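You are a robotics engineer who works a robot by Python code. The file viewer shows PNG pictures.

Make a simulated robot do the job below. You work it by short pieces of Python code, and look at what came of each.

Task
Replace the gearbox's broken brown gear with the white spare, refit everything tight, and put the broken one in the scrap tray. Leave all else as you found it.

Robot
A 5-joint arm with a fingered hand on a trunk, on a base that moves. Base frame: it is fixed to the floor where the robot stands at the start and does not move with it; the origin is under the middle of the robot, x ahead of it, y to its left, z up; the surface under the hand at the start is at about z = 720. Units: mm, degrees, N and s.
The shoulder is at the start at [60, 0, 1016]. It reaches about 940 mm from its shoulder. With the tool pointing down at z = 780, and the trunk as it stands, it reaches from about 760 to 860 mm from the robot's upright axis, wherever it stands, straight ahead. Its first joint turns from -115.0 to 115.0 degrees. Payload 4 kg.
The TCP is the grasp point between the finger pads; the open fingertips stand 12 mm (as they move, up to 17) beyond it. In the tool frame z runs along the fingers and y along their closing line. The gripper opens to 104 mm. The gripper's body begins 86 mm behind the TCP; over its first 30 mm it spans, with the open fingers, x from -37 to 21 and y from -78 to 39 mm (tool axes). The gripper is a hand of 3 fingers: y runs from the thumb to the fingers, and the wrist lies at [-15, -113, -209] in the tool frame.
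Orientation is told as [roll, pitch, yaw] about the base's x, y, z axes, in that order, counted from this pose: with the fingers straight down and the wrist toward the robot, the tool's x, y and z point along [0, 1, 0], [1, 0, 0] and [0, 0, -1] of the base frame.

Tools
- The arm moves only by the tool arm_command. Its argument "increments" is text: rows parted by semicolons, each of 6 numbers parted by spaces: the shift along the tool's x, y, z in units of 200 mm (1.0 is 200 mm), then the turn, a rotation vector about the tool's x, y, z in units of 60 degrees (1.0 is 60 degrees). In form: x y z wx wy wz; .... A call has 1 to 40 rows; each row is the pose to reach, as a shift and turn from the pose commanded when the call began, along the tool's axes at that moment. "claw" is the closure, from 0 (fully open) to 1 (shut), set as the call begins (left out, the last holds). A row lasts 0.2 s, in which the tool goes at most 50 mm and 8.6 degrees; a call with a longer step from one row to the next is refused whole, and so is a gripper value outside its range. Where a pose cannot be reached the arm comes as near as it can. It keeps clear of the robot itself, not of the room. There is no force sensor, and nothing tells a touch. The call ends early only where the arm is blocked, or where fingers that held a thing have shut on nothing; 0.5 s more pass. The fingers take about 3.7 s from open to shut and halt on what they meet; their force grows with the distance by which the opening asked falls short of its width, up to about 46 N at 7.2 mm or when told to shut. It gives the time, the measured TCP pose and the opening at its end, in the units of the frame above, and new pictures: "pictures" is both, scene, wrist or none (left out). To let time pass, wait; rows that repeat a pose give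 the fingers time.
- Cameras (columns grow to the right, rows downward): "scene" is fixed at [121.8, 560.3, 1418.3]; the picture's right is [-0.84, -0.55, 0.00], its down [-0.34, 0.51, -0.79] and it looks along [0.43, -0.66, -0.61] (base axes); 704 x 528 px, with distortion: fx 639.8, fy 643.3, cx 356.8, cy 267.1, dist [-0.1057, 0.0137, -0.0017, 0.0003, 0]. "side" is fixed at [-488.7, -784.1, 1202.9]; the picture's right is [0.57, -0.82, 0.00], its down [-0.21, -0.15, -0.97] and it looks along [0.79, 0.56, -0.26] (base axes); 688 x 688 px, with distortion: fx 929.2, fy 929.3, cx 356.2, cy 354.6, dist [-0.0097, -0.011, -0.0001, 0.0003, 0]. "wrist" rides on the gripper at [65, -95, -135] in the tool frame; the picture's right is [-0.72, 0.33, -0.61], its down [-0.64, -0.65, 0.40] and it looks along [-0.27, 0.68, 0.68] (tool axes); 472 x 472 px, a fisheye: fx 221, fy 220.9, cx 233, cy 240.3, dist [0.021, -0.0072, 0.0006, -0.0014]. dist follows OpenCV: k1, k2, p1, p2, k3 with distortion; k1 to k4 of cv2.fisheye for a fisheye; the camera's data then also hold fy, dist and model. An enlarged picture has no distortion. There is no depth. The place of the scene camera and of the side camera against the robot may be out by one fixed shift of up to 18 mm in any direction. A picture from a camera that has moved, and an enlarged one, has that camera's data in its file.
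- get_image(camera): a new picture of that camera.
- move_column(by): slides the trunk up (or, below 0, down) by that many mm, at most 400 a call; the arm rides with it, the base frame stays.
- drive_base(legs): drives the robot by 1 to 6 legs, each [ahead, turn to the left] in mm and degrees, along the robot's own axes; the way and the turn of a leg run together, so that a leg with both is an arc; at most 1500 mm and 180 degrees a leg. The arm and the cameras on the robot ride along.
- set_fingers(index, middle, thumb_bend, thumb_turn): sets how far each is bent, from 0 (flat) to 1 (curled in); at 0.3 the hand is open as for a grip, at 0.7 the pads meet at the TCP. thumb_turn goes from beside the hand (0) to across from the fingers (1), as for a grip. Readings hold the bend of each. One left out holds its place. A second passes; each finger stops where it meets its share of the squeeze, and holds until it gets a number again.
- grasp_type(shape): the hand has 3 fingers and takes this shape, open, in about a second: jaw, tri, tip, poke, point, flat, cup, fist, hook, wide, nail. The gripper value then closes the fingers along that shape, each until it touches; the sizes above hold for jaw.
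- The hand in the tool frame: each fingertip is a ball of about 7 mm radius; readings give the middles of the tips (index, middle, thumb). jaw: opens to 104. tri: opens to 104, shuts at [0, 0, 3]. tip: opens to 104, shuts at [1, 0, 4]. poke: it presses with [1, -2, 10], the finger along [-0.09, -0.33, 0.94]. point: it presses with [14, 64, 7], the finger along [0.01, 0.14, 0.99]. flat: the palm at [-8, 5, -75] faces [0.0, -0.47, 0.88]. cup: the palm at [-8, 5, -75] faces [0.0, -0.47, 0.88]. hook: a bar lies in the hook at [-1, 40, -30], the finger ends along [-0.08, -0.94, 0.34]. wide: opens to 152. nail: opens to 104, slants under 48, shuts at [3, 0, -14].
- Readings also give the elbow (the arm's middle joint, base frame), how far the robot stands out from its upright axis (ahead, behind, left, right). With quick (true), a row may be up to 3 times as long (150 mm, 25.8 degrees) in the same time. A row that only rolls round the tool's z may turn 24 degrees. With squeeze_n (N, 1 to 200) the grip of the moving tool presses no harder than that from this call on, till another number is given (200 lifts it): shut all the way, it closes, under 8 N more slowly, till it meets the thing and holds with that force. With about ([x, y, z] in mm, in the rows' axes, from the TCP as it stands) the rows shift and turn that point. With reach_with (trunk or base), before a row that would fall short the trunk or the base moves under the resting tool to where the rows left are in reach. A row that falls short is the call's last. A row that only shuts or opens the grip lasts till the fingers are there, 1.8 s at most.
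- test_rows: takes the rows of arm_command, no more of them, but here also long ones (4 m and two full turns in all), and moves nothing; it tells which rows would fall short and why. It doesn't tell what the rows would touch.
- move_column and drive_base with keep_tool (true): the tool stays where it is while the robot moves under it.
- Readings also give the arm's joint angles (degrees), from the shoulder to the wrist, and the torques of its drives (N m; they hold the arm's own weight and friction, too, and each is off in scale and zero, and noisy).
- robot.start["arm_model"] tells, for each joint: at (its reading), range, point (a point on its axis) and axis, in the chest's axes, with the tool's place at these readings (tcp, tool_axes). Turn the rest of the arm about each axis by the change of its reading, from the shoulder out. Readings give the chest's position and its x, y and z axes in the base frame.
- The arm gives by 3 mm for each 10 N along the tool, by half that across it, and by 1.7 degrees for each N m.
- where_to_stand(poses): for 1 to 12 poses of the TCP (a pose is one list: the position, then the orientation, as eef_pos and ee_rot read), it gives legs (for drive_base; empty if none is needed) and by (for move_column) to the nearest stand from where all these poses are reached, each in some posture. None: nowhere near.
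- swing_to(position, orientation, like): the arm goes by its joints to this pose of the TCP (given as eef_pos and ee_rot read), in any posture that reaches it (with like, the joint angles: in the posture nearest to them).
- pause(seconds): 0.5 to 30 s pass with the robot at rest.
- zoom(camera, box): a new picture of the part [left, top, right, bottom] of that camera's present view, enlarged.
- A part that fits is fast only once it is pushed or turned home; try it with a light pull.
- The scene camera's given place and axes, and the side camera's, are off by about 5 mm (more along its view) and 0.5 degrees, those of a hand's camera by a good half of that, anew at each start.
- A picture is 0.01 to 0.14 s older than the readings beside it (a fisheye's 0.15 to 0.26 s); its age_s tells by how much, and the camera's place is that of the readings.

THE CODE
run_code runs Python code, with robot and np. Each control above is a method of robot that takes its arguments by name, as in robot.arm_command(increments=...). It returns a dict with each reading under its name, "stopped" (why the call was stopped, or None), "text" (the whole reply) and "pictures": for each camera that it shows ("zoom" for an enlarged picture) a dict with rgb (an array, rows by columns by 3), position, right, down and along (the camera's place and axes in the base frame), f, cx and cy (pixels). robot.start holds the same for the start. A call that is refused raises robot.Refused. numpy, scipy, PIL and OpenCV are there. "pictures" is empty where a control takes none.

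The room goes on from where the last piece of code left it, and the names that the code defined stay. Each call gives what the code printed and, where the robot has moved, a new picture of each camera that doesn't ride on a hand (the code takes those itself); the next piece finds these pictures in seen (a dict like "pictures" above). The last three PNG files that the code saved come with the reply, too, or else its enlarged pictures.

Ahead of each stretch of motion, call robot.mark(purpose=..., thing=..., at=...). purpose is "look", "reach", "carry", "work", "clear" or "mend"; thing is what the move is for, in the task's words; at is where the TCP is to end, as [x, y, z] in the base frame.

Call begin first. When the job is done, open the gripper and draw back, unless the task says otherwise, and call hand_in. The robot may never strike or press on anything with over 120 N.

Request:
begin()

```text
The code runs in /workdir/runs/start0.
clock: 0.0
eef_pos: [389.0, -200.4, 953.8]
ee_rot: [0.4, 0.0, -34.1]
grip_width: 103.6
shape: jaw
bend: [0.3, 0.3, 0.3, 0.97]
fingertips: [[5.7, 58.0, 3.5], [-11.2, 58.8, 3.5], [0.2, -59.2, 1.3]]
joint angles: [33.7, -11.0, 0.0, 140.0, 0.0, 14.0, 0.6]
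joint torques: [0.16, -4.41, 0.14, -7.56, -0.03, -0.57, -0.16]
elbow: [36.7, 17.4, 1354.1]
trunk travel left (down, up): [-529.0, 461.0]
robot x, y, heading: [-0.2, 0.2, 0.0]
stands out: [452.0, 286.0, 326.0, 326.0]
chest position: [-0.3, 0.6, 1016.8]
chest axes: [[1.0, 0.0, 0.0], [0.0, 1.0, -0.0001], [0.0, 0.0001, 1.0]]
at 0 s; pictures: scene, side
```

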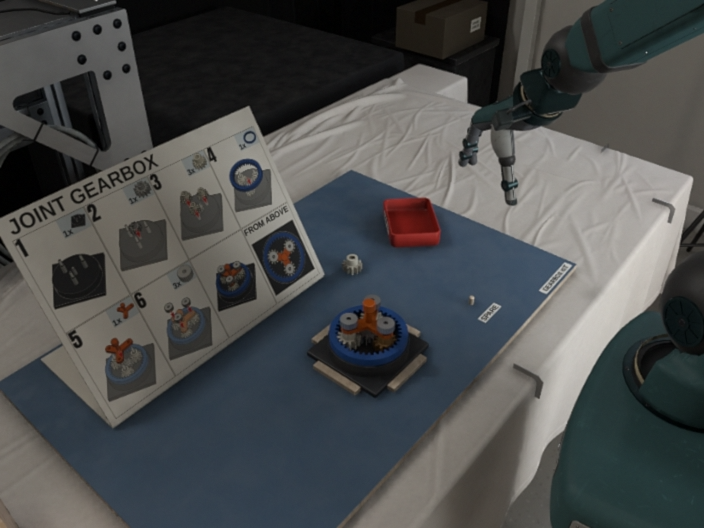

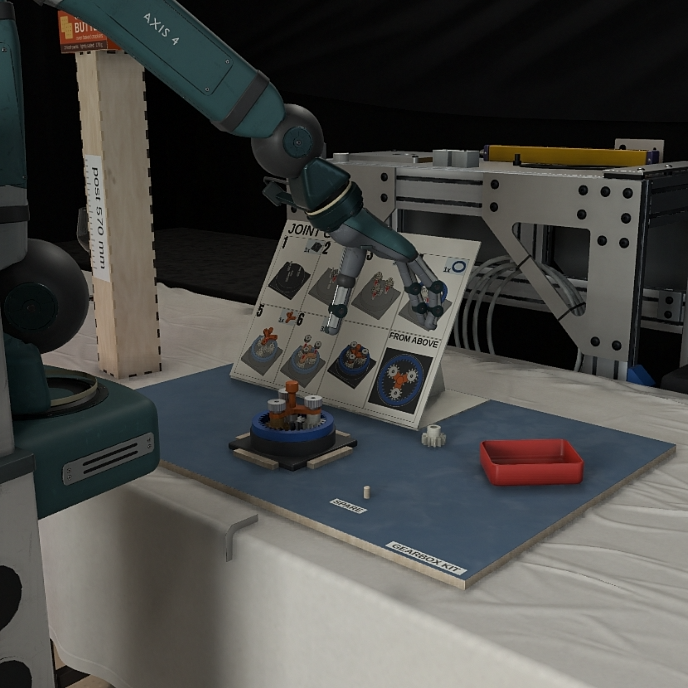

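```python
import json
from PIL import Image
print({k:v for k,v in robot.start.items() if k not in('pictures','text')})
for c,p in robot.start['pictures'].items():
    print(c,{k:v for k,v in p.items() if k!='rgb'})
z1=robot.zoom(camera='scene',box=[300,275,440,400])
z2=robot.zoom(camera='side',box=[225,360,365,480])
z3=robot.zoom(camera='scene',box=[0,100,330,430])
print({k:v for k,v in z1['pictures']['zoom'].items() if k!='rgb'}, z1['pictures']['zoom']['rgb'].shape)
```

```text
{'stopped': None, 'clock': 0.0, 'eef_pos': [389.0, -200.4, 953.8], 'ee_rot': [0.4, 0.0, -34.1], 'grip_width': 103.6, 'shape': 'jaw', 'bend': [0.3, 0.3, 0.3, 0.97], 'fingertips': [[5.7, 58.0, 3.5], [-11.2, 58.8, 3.5], [0.2, -59.2, 1.3]], 'joint angles': [33.7, -11.0, 0.0, 140.0, 0.0, 14.0, 0.6], 'joint torques': [0.16, -4.41, 0.14, -7.56, -0.03, -0.57, -0.16], 'elbow': [36.7, 17.4, 1354.1], 'trunk travel left (down, up)': [-529.0, 461.0], 'robot x, y, heading': [-0.2, 0.2, 0.0], 'stands out': [452.0, 286.0, 326.0, 326.0], 'chest position': [-0.3, 0.6, 1016.8], 'chest axes': [[1.0, 0.0, 0.0], [0.0, 1.0, -0.0001], [0.0, 0.0001, 1.0]], 'arm_model': {'at': [33.68, -10.99, 0.0, 139.96, 0.0, 14.03, 0.57], 'range': [[-112.0, 112.0], [-18.0, 155.0], [0.0, 0.0], [2.0, 147.0], [0.0, 0.0], [-115.0, 115.0], [-172.0, 172.0]], 'point': [[60.0, 0.0, -99.9], [60.0, -0.1, 0.1], [43.9, 10.7, 100.0], [36.7, 15.5, 340.3], [129.7, -46.5, 298.0], [285.7, -150.5, 146.4], [320.8, -173.8, 90.5]], 'axis': [[0.0, 0.0001, -1.0], [0.5545, 0.8322, 0.0], [0.0, 0.0, 0.0], [0.5545, 0.8322, 0.0], [0.0, 0.0, 0.0], [0.5545, 0.8322, 0.0], [0.5008, -0.3337, -0.7987]], 'slides': [False, False, False, False, False, False, False], 'tcp': [388.8, -200.6, -62.8], 'tool_axes': [[0.5611, 0.8277, 0.0061], [0.8277, -0.5612, -0.0001], [0.0033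, 0.0051, -1.0]]}}
scene {'position': array([ 121.8,  560.3, 1418.3]), 'right': array([-0.8357, -0.5492,  0.    ]), 'down': array([-0.3365,  0.512 , -0.7903]), 'along': array([ 0.434 , -0.6605, -0.6127]), 'f': 639.8, 'cx': 356.8, 'cy': 267.1, 'fy': 643.3, 'dist': array([-0.1057,  0.0137, -0.0017,  0.0003,  0.    ]), 'model': 'radial', 'age_s': 0.041}
wrist {'position': array([ 347.1,  -95.4, 1088.7]), 'right': array([-0.1361, -0.7821,  0.6081]), 'down': array([-0.8982, -0.1617, -0.4089]), 'along': array([ 0.4181, -0.6018, -0.6805]), 'f': 221.0, 'cx': 233.0, 'cy': 240.3, 'fy': 220.9, 'dist': array([ 0.021 , -0.0072,  0.0006, -0.0014]), 'model': 'fisheye', 'age_s': 0.166}
side {'position': array([-488.7, -784.1, 1202.9]), 'right': array([ 0.575 , -0.8181,  0.    ]), 'down': array([-0.2138, -0.1503, -0.9653]), 'along': array([ 0.7897,  0.5551, -0.2613]), 'f': 929.2, 'cx': 356.2, 'cy': 354.6, 'fy': 929.3, 'dist': array([-0.0097, -0.011 , -0.0001,  0.0003,  0.    ]), 'model': 'radial', 'age_s': 0.028}
{'position': array([ 121.8,  560.3, 1418.3]), 'right': array([-0.8357, -0.5492,  0.    ]), 'down': array([-0.3365,  0.512 , -0.7903]), 'along': array([ 0.434 , -0.6605, -0.6127]), 'f': 2679.0, 'cx': 296.1, 'cy': -32.8, 'age_s': 0.041} (525, 704, 3)
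at 0 s; pictures: 002_zoom.png, 003_zoom.png, 004_zoom.png
```

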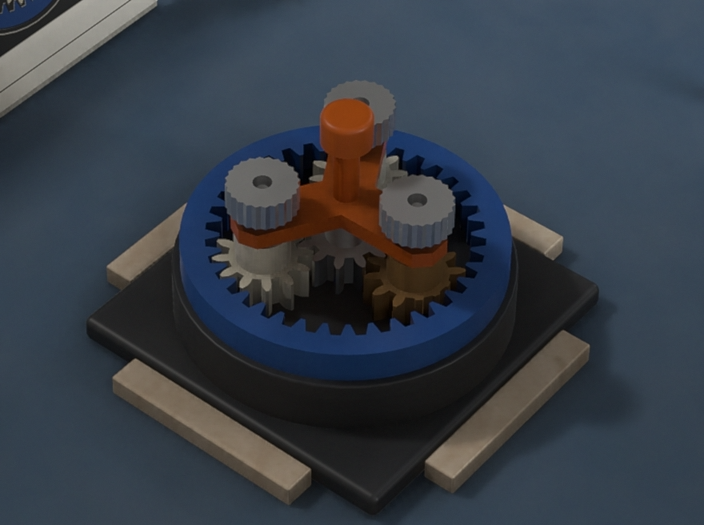

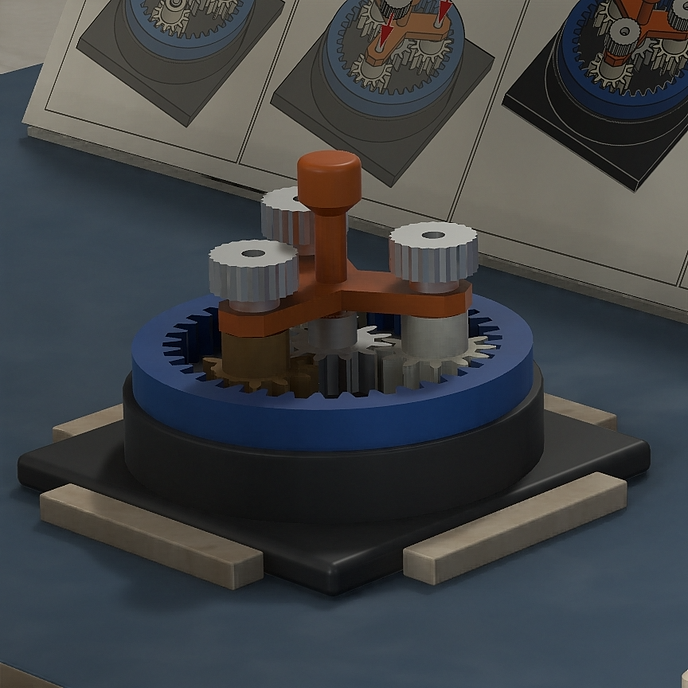

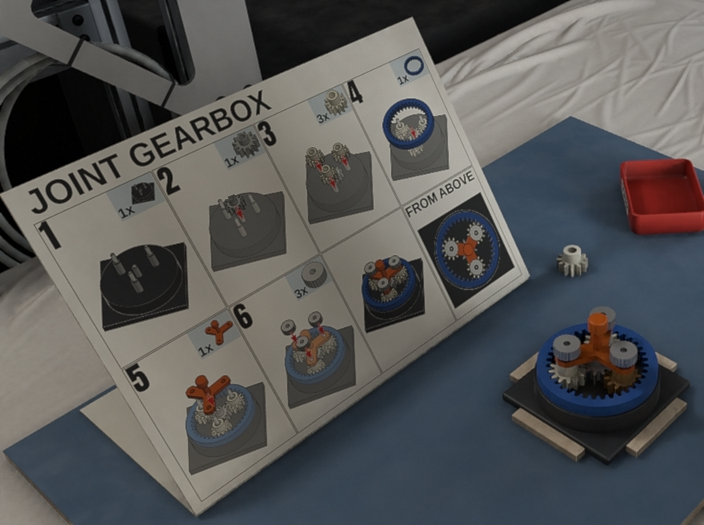

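```python
a=robot.zoom(camera='scene',box=[20,190,190,320])
b=robot.zoom(camera='scene',box=[160,120,300,240])
c=robot.zoom(camera='scene',box=[80,260,230,410])
```

```text
at 0 s; pictures: 005_zoom.png, 006_zoom.png, 007_zoom.png
```

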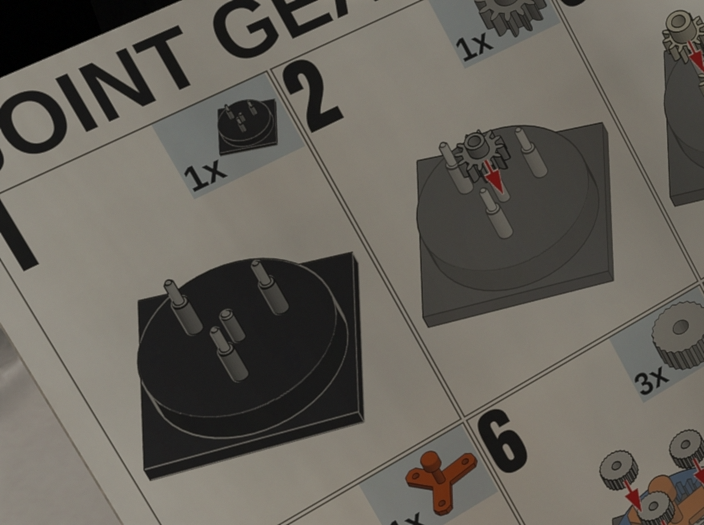

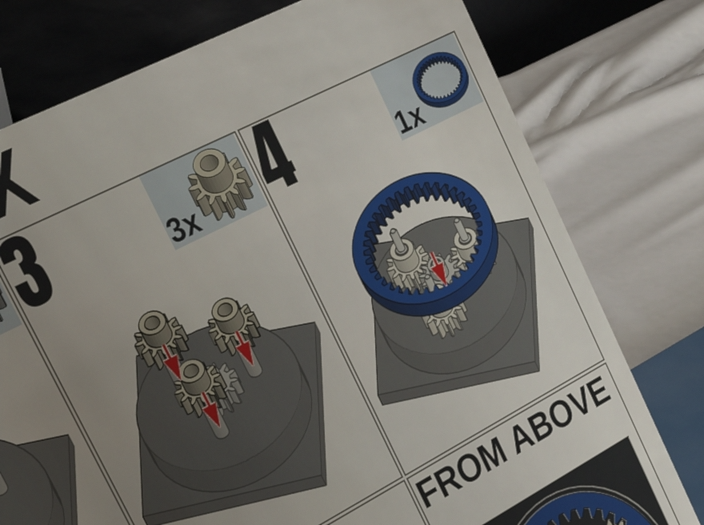

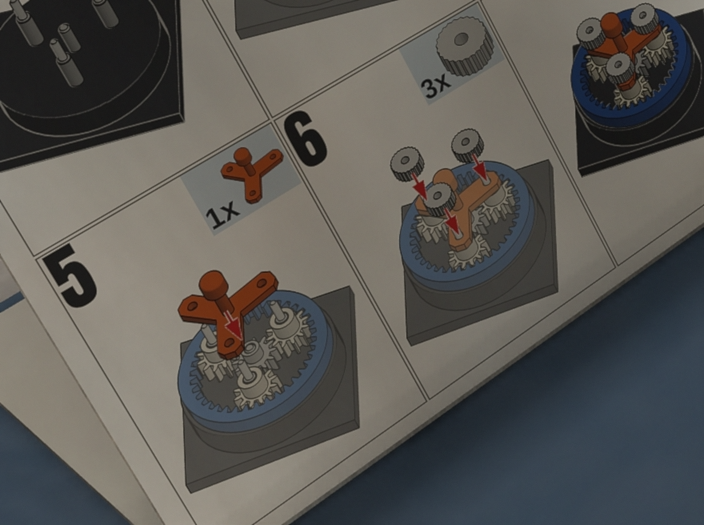

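```python
a=robot.zoom(camera='side',box=[230,300,350,420])
b=robot.zoom(camera='side',box=[320,410,460,530])
c=robot.zoom(camera='side',box=[330,310,450,430])
```

```text
at 0 s; pictures: 008_zoom.png, 009_zoom.png, 010_zoom.png
```

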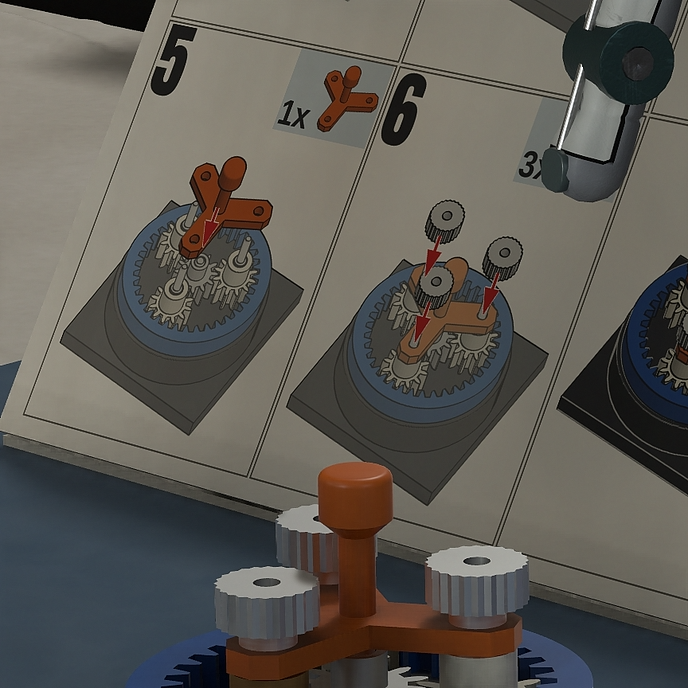

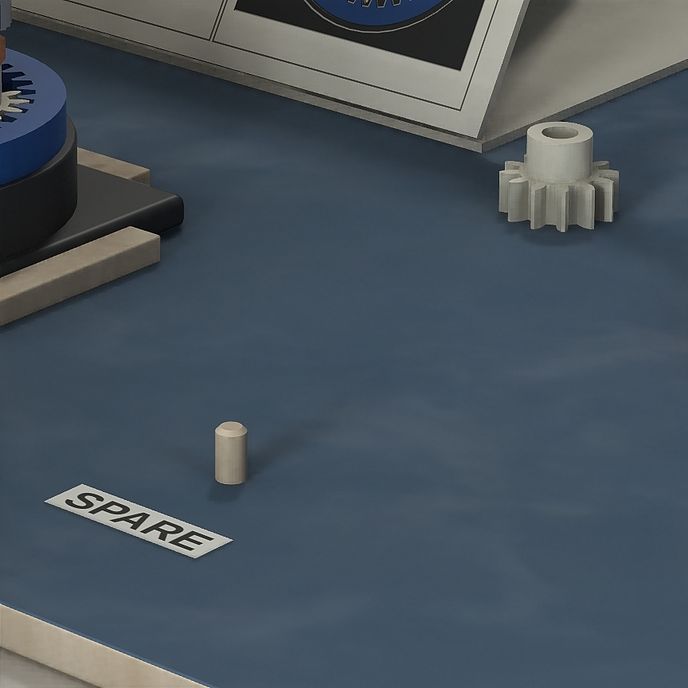

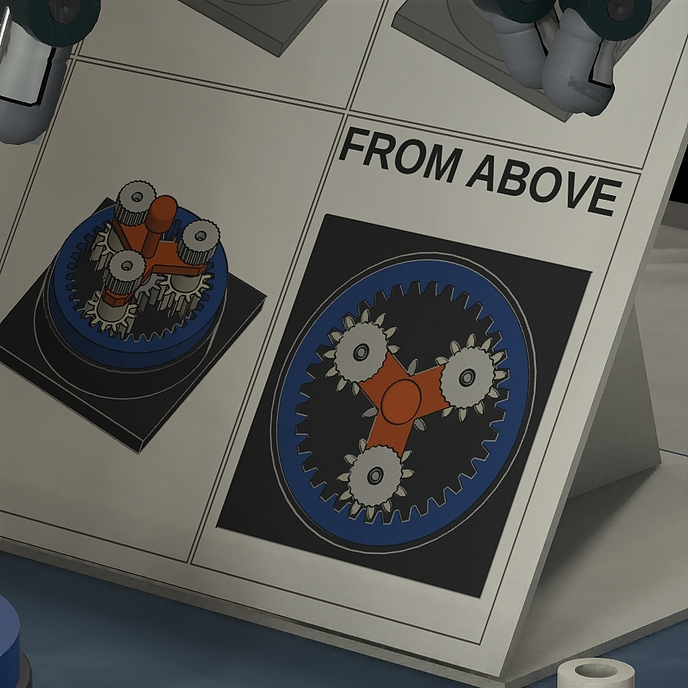

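```python
import cv2
def Z(cam,box):
    p=robot.zoom(camera=cam,box=[int(round(b)) for b in box])['pictures']['zoom']
    return p
sc0=Z('scene',[325,288,415,372])
sd0=Z('side',[248,370,340,462])
w0=robot.get_image(camera='wrist')['pictures']['wrist']
for p in (sc0,sd0): print({k:v for k,v in p.items() if k!='rgb'},p['rgb'].shape)
def up(p,name,s=2,g=1.0):
    im=p['rgb'].astype(np.float32)/255
    im=(np.clip(im**g,0,1)*255).astype(np.uint8)
    Image.fromarray(cv2.resize(im,None,fx=s,fy=s,interpolation=cv2.INTER_CUBIC)).save(name)
up(sc0,'a.png',2,0.7);up(sd0,'b.png',2,0.7);up(w0,'c.png',2,0.8)
```

```text
{'position': array([ 121.8,  560.3, 1418.3]), 'right': array([-0.8357, -0.5492,  0.    ]), 'down': array([-0.3365,  0.512 , -0.7903]), 'along': array([ 0.434 , -0.6605, -0.6127]), 'f': 3996.5, 'cx': 269.3, 'cy': -129.9, 'age_s': 0.041} (525, 704, 3)
{'position': array([-488.7, -784.1, 1202.9]), 'right': array([ 0.575 , -0.8181,  0.    ]), 'down': array([-0.2138, -0.1503, -0.9653]), 'along': array([ 0.7897,  0.5551, -0.2613]), 'f': 6946.6, 'cx': 808.9, 'cy': -115.5, 'age_s': 0.028} (688, 688, 3)
at 0 s; pictures: a.png, b.png, c.png
```

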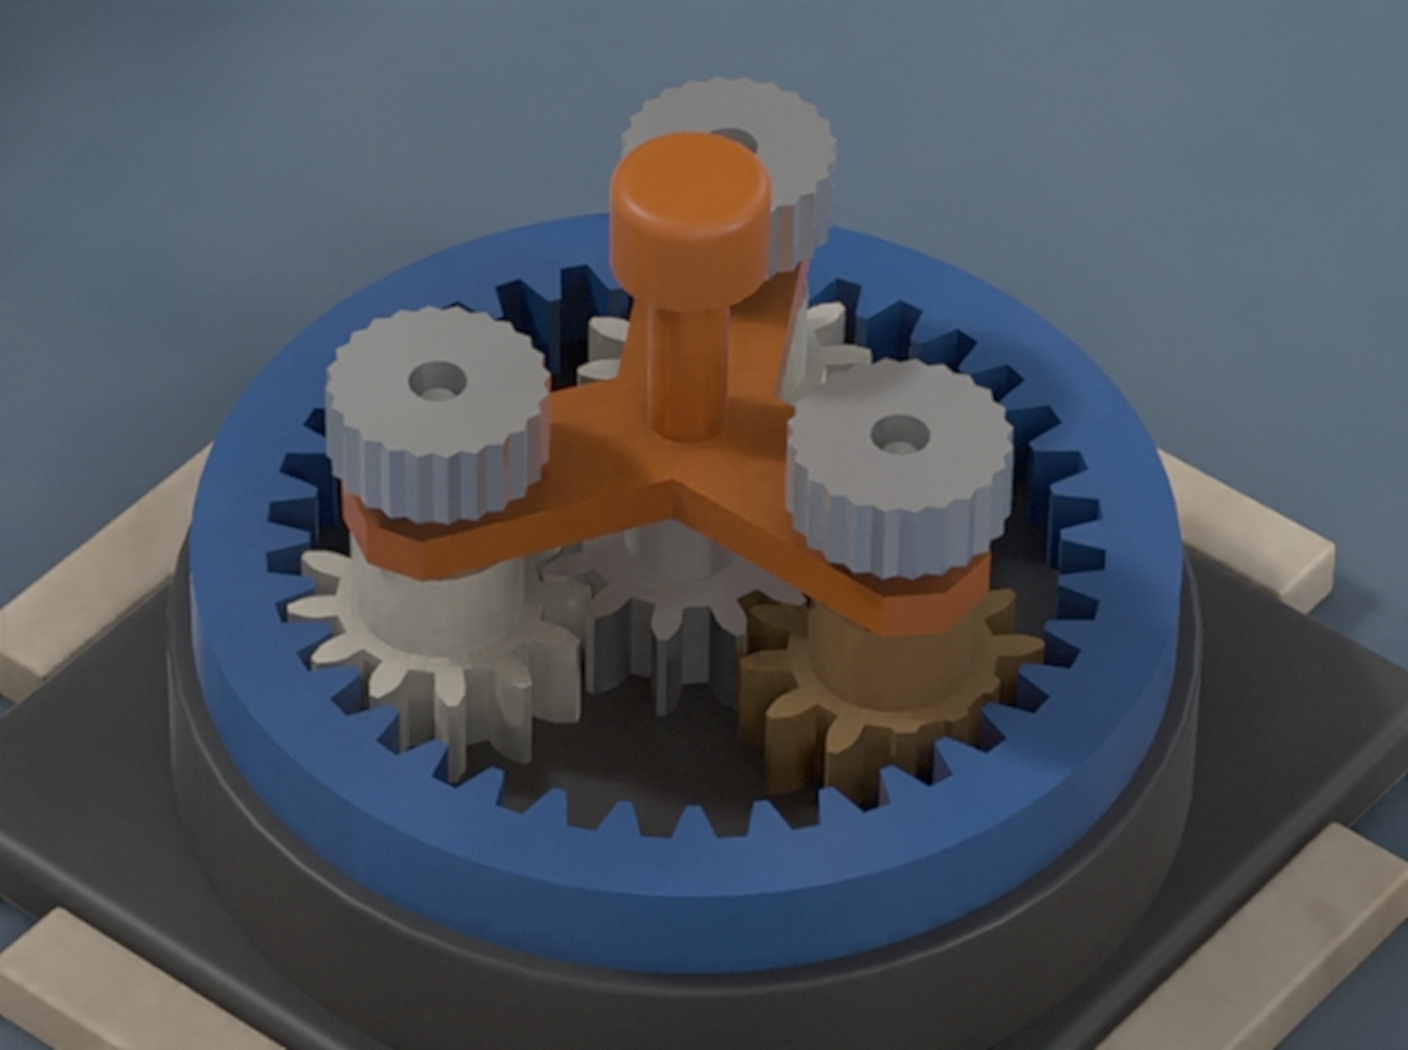

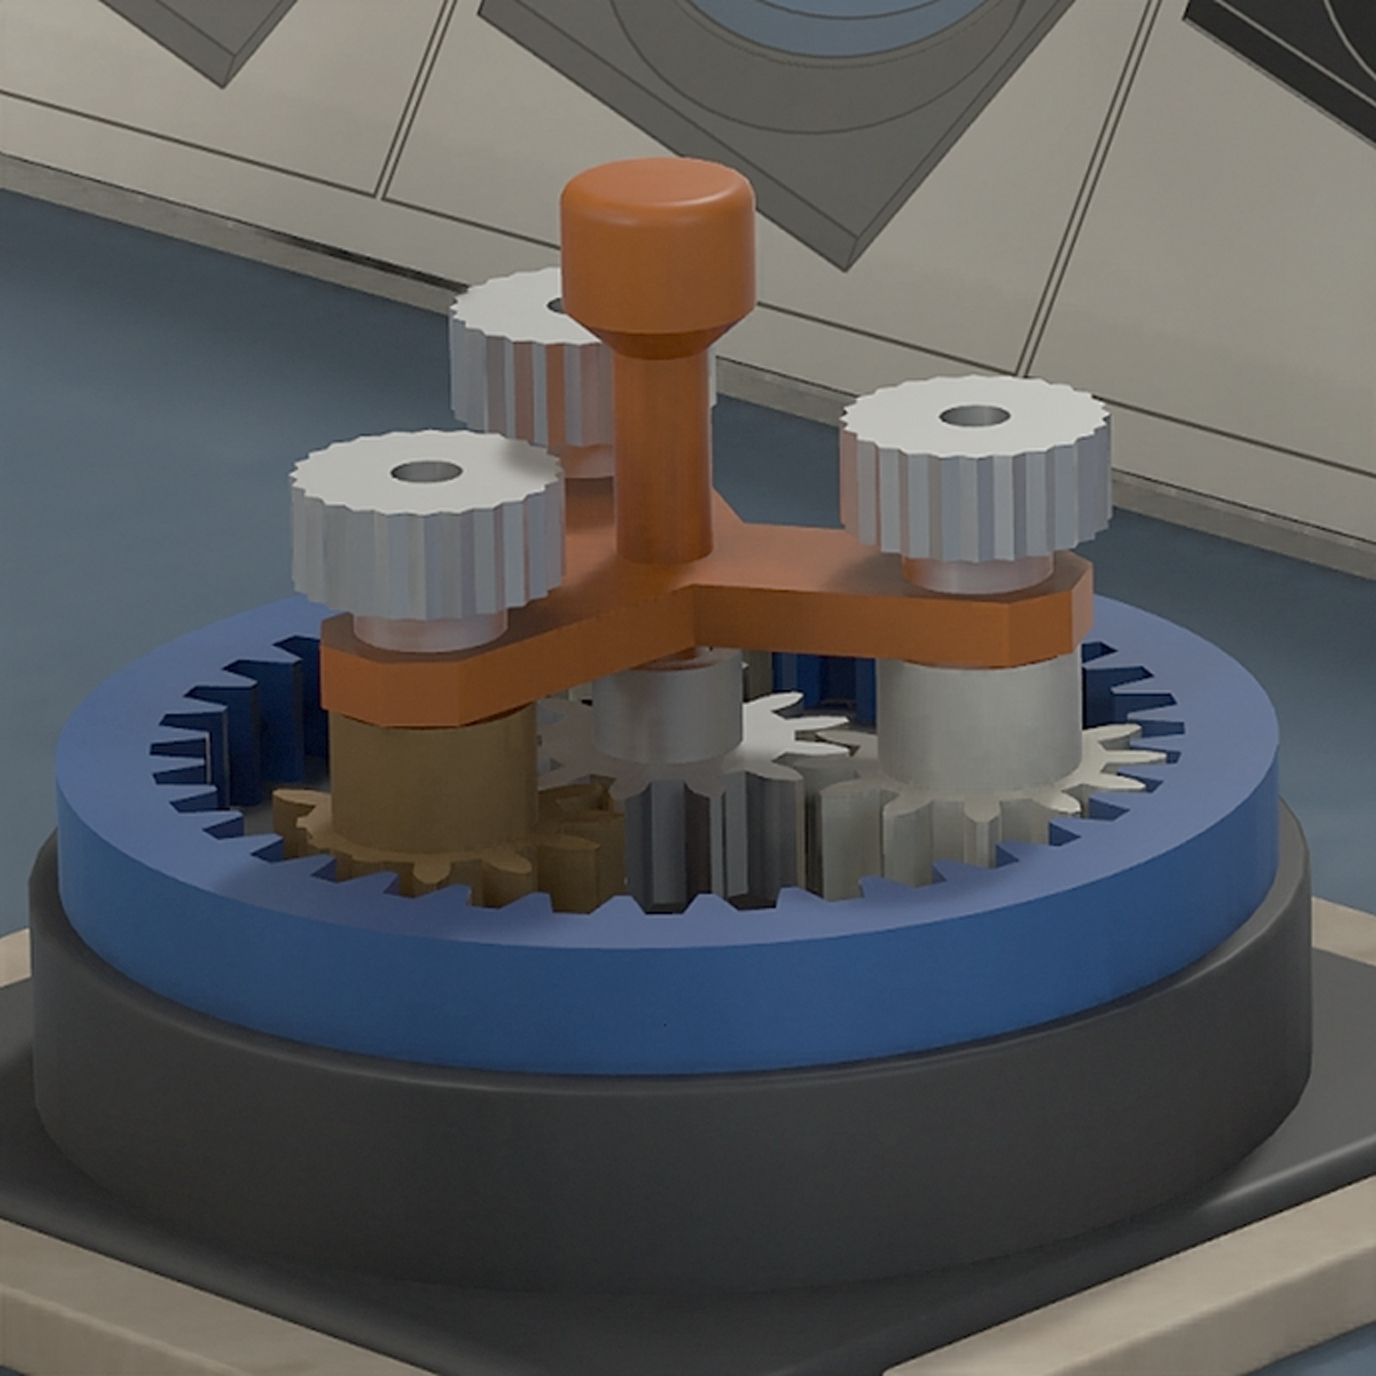

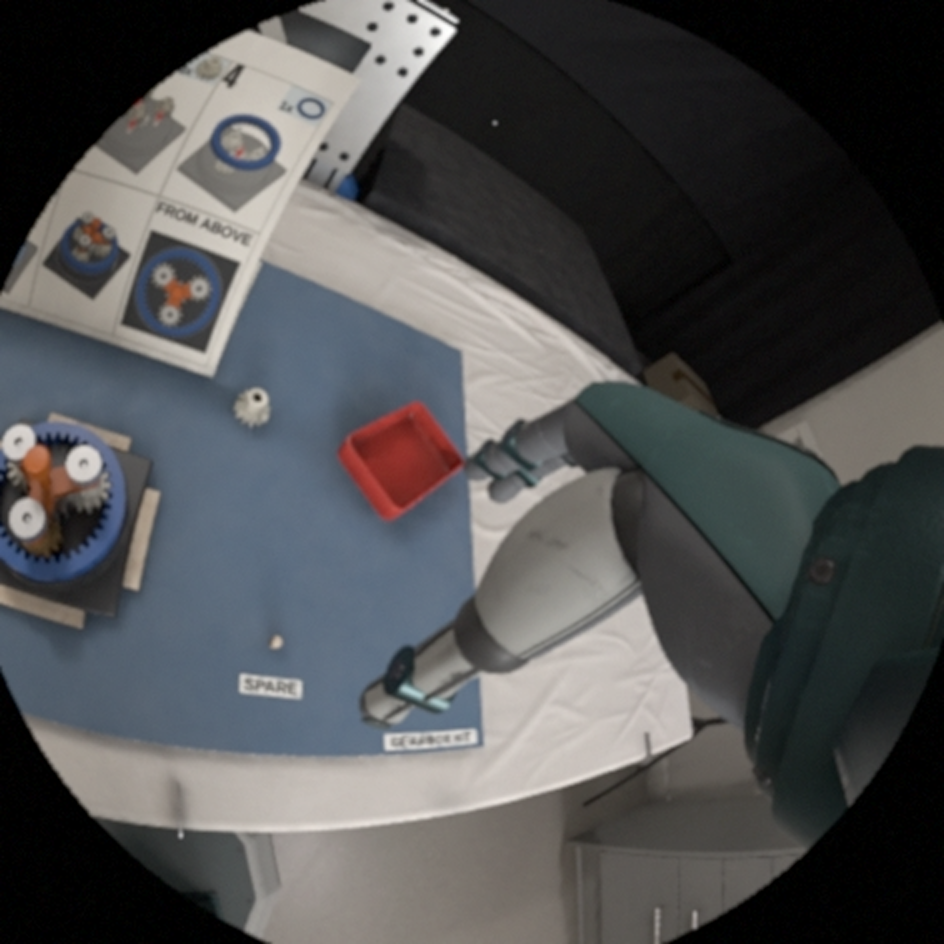

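```python
from scipy.spatial.transform import Rotation as Rot
from scipy.optimize import least_squares
np.set_printoptions(precision=2,suppress=True,linewidth=150)
def camR(p):
    M=np.array([p['right'],p['down'],p['along']],float).T
    u,s,vt=np.linalg.svd(M); return u@vt
def Kof(p): return np.array([[p['f'],0,p['cx']],[0,p.get('fy',p['f']),p['cy']],[0,0,1.]])
def ncoord(p,uv):
    uv=np.array(uv,float).reshape(-1,1,2)
    m=p.get('model')
    if m=='fisheye': n=cv2.fisheye.undistortPoints(uv,Kof(p),np.array(p['dist'],float))
    elif m=='radial': n=cv2.undistortPoints(uv,Kof(p),np.array(p['dist'],float))
    else: n=cv2.undistortPoints(uv,Kof(p),None)
    n=n.reshape(-1,2); return np.c_[n,np.ones(len(n))]
def ray(p,uv):
    d=camR(p)@ncoord(p,uv)[0]; return np.array(p['position'],float),d/np.linalg.norm(d)
def proj(p,X):
    X=np.array(X,float).reshape(-1,3); c=(X-p['position'])@camR(p)
    m=p.get('model')
    if m=='fisheye': r=cv2.fisheye.projectPoints(c.reshape(-1,1,3),np.zeros(3),np.zeros(3),Kof(p),np.array(p['dist'],float))[0]
    else: r=cv2.projectPoints(c,np.zeros(3),np.zeros(3),Kof(p),np.array(p['dist'],float) if m else None)[0]
    return r.reshape(-1,2)
def tri(rays):
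    A=np.zeros((3,3));b=np.zeros(3)
    for o,d in rays:
        P=np.eye(3)-np.outer(d,d);A+=P;b+=P@o
    X=np.linalg.solve(A,b)
    return X,[round(float(np.linalg.norm(np.cross(X-o,d))),2) for o,d in rays]
def onz(p,uv,z):
    o,d=ray(p,uv); return o+d*(z-o[2])/d[2]
h=lambda u,v,s=2:((u+.5)/s-.5,(v+.5)/s-.5)
for n,a,b in [('brown nut',(900,435),(427,471)),('left nut',(438,381),(581,305)),('right nut',(729,147),(975,415)),('knob',(691,180),(658,182))]:
    print(n,tri([ray(sc0,h(*a)),ray(sd0,h(*b))]))
R0=np.array([[0,1,0],[1,0,0],[0,0,-1.]]).T
def toolR(rpy): return Rot.from_euler('xyz',rpy,degrees=True).as_matrix()@R0
st=robot.start
print(toolR(st['ee_rot']).T, st['arm_model']['tool_axes'])
tips=np.array(st['fingertips'])@toolR(st['ee_rot']).T+st['eef_pos']
print(tips)
scF=Z('scene',[440,120,550,215]); sdF=Z('side',[315,240,455,350])
def mark(p,pts,name,s=2,g=0.8,r=None):
    im=p['rgb'].astype(np.float32)/255
    im=(np.clip(im**g,0,1)*255).astype(np.uint8)
    im=cv2.resize(im,None,fx=s,fy=s,interpolation=cv2.INTER_CUBIC)
    for X in np.array(pts).reshape(-1,3):
        u,v=(proj(p,X)[0]+.5)*s-.5
        cv2.drawMarker(im,(int(round(u)),int(round(v))),(255,0,0),cv2.MARKER_CROSS,10,1)
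        if r:
            dep=(X-p['position'])@p['along']; cv2.circle(im,(int(round(u)),int(round(v))),int(r*p['f']/dep*s),(255,255,0),1)
    Image.fromarray(im).save(name)
mark(scF,tips,'a.png',r=7);mark(sdF,tips,'b.png',r=7)
wz=Z('wrist',[0,200,90,320]); print({k:v for k,v in wz.items() if k!='rgb'},wz['rgb'].shape); up(wz,'c.png')
```

```text
brown nut (array([441.54,  -2.19, 813.46]), [6.18, 6.18])
left nut (array([489.04,  18.61, 813.54]), [6.16, 6.16])
right nut (array([483.35, -32.82, 813.58]), [6.08, 6.08])
knob (array([471.35,  -5.35, 834.25]), [6.04, 6.04])
[[ 0.56  0.83  0.01]
 [ 0.83 -0.56 -0.  ]
 [ 0.    0.01 -1.  ]] [[0.5611, 0.8277, 0.0061], [0.8277, -0.5612, -0.0001], [0.0033, 0.0051, -1.0]]
[[ 440.24 -228.18  950.34]
 [ 431.42 -242.62  950.22]
 [ 340.1  -167.04  952.5 ]]
{'position': array([ 347.1,  -95.4, 1088.7]), 'right': array([-0.14, -0.78,  0.61]), 'down': array([-0.9 , -0.16, -0.41]), 'along': array([ 0.42, -0.6 , -0.68]), 'f': 425.6, 'cx': 791.3, 'cy': 164.5, 'age_s': 0.166} (472, 472, 3)
at 0 s; pictures: a.png, b.png, c.png
```

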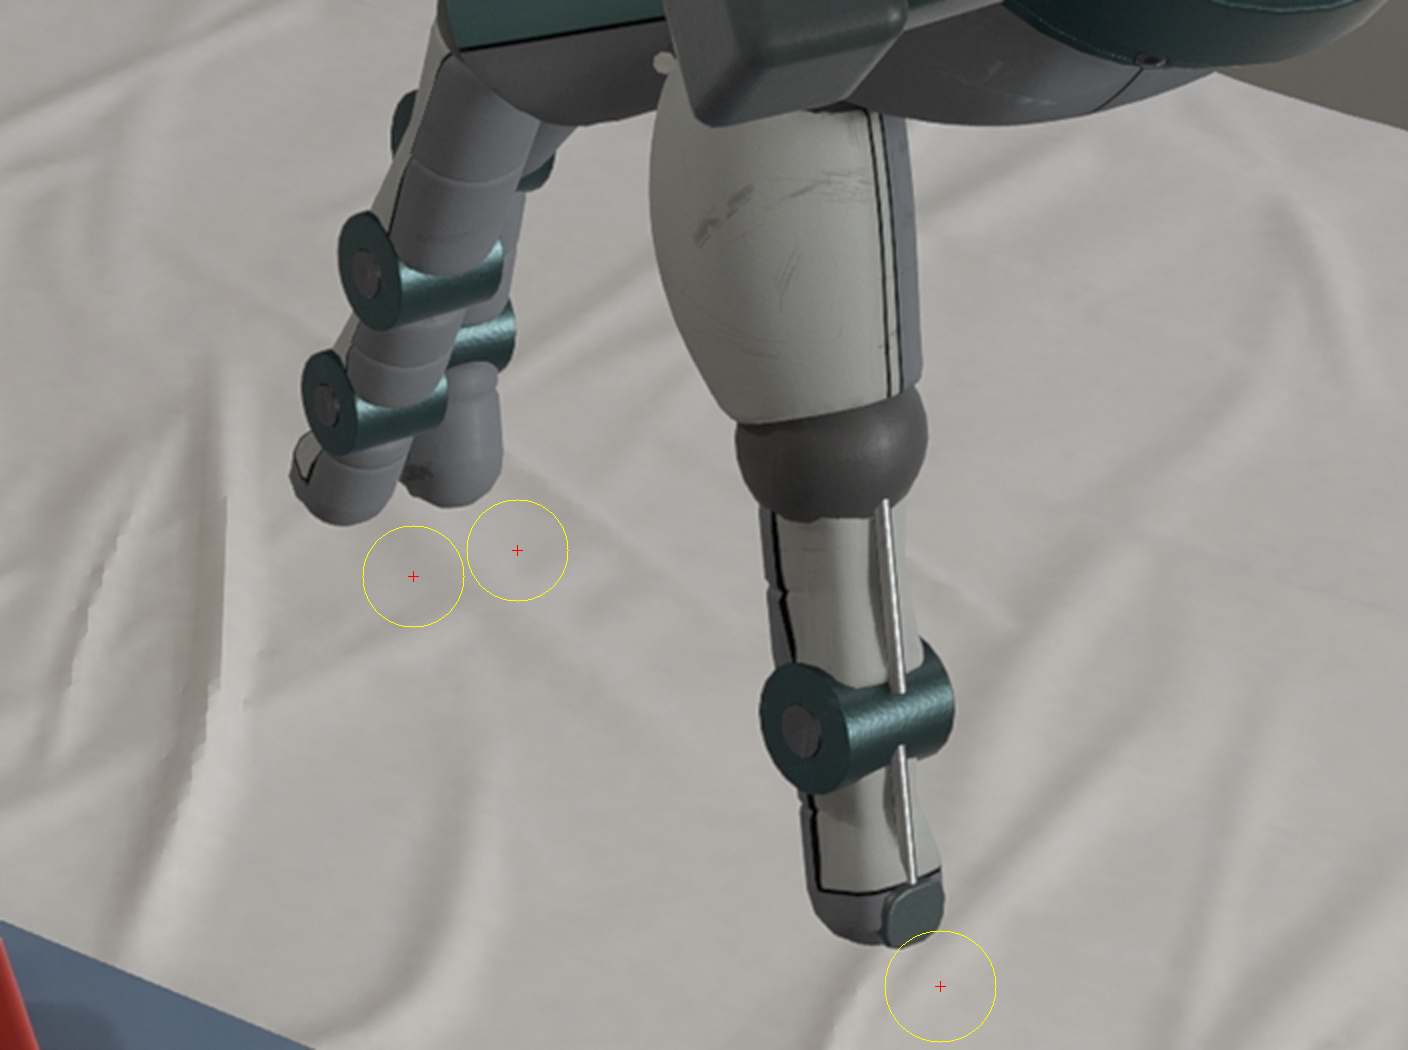

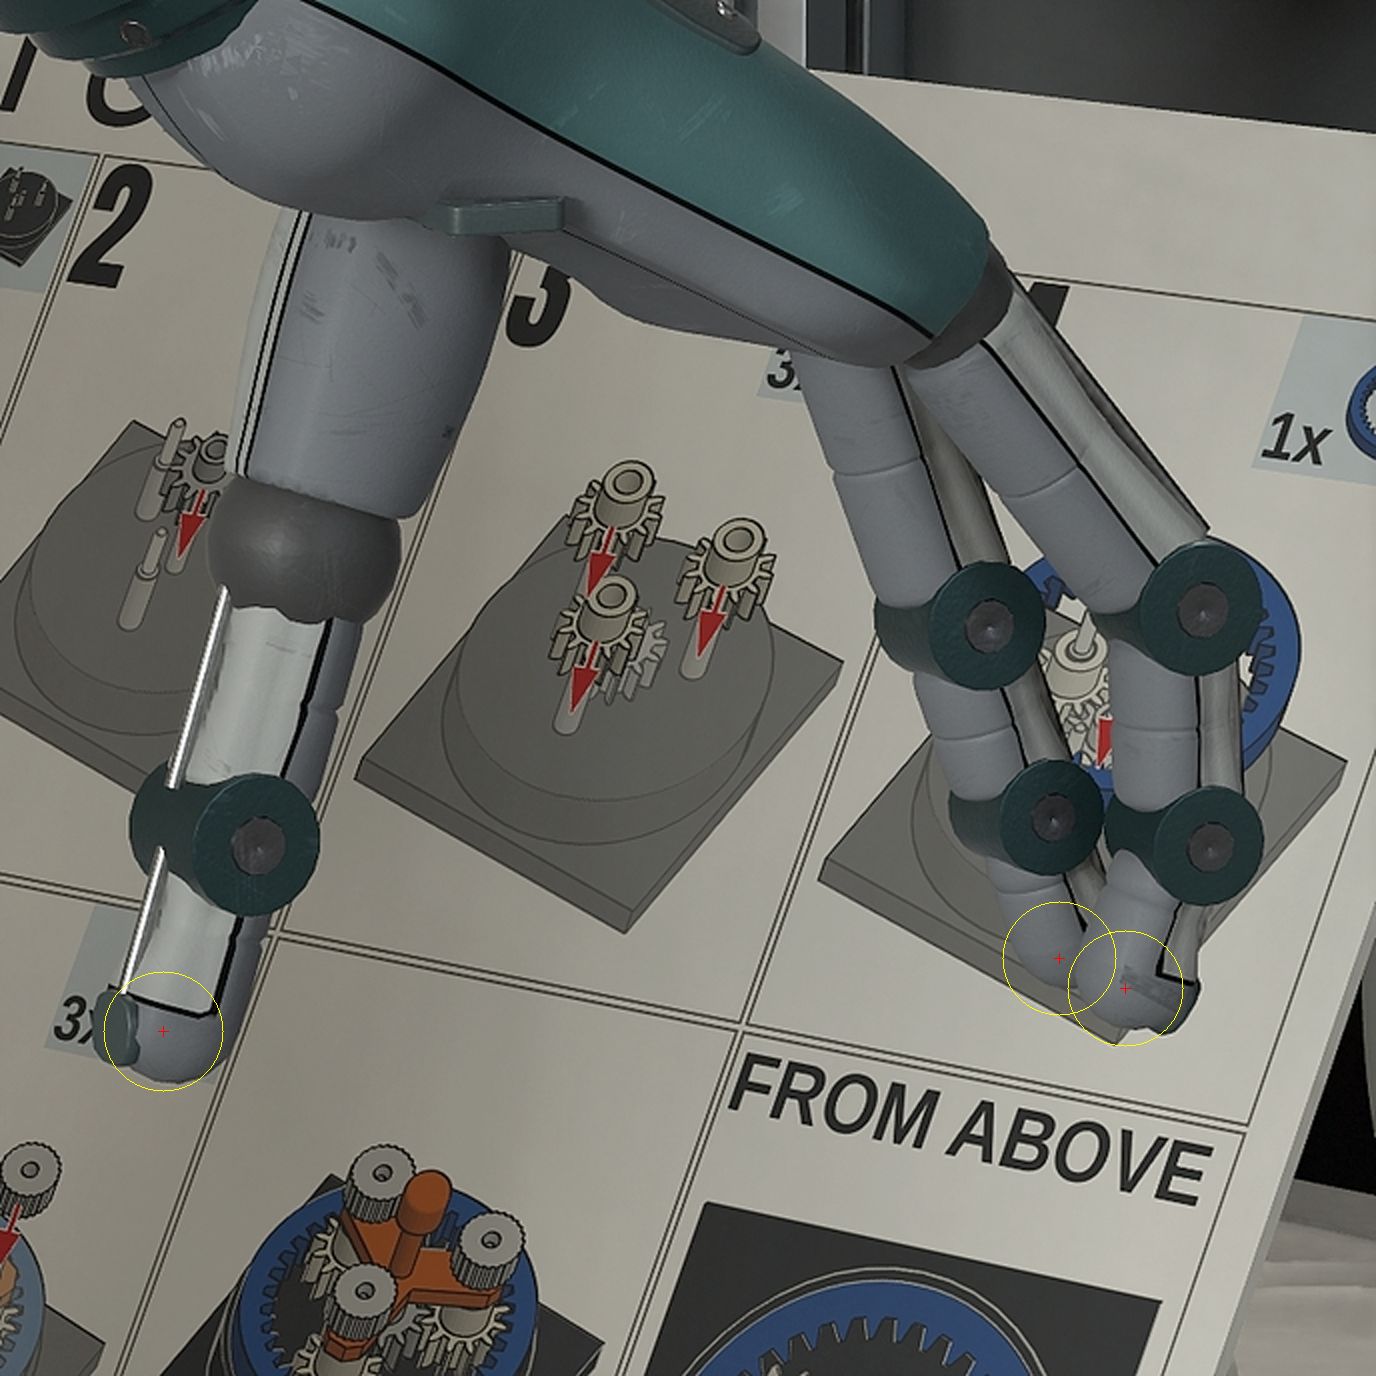

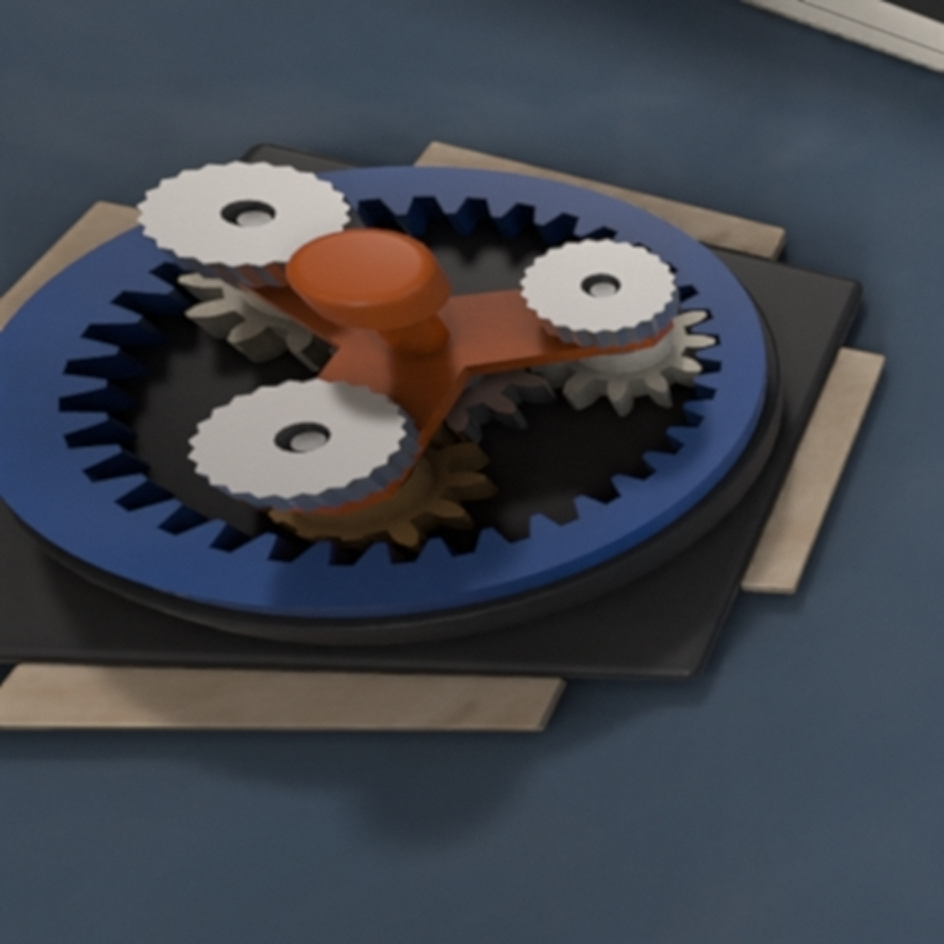

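```python
base={c:robot.start['pictures'][c] for c in ('scene','side')}
def Zat(cam,X,half=55,wp=None):
    p=base[cam] if cam!='wrist' else wp
    u,v=proj(p,X)[0]; H,W=p['rgb'].shape[:2]
    hw=half; hh=half*H/W
    u=min(max(u,hw),W-hw); v=min(max(v,hh),H-hh)
    return Z(cam,[u-hw,v-hh,u+hw,v+hh])
def sheet(ps,name,g=0.75,s=1):
    ims=[cv2.resize((np.clip((p['rgb']/255.)**g,0,1)*255).astype(np.uint8),None,fx=s,fy=s,interpolation=cv2.INTER_CUBIC) for p in ps]
    H=max(i.shape[0] for i in ims)
    Image.fromarray(np.hstack([np.pad(i,((0,H-i.shape[0]),(0,0),(0,0))) for i in ims])).save(name)
for n,a,b in [('peg',(472,297),(366,487)),('spare',(352,257),(434,427)),('matNR',(577,264),(466,581)),('matFR',(352,170),(676,444)),('tray',(412,220),(530,455))]:
    print(n,tri([ray(base['scene'],a),ray(base['side'],b)]))
scA=Z('scene',[462,245,587,338]); sdA=Z('side',[322,460,478,600]); wA=Z('wrist',[110,300,250,390])
up(scA,'a.png',2,.75);up(sdA,'b.png',2,.75);up(wA,'c.png',3,.75)
```

```text
peg (array([ 389.91, -186.79,  751.81]), [6.77, 6.77])
spare (array([ 601.58, -157.83,  762.45]), [6.4, 6.4])
matNR (array([ 278.37, -387.08,  736.8 ]), [6.39, 6.39])
matFR (array([ 792.75, -443.4 ,  738.42]), [4.88, 4.88])
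tray (array([ 575.34, -316.67,  761.63]), [3.76, 3.76])
at 0 s; pictures: a.png, b.png, c.png
```

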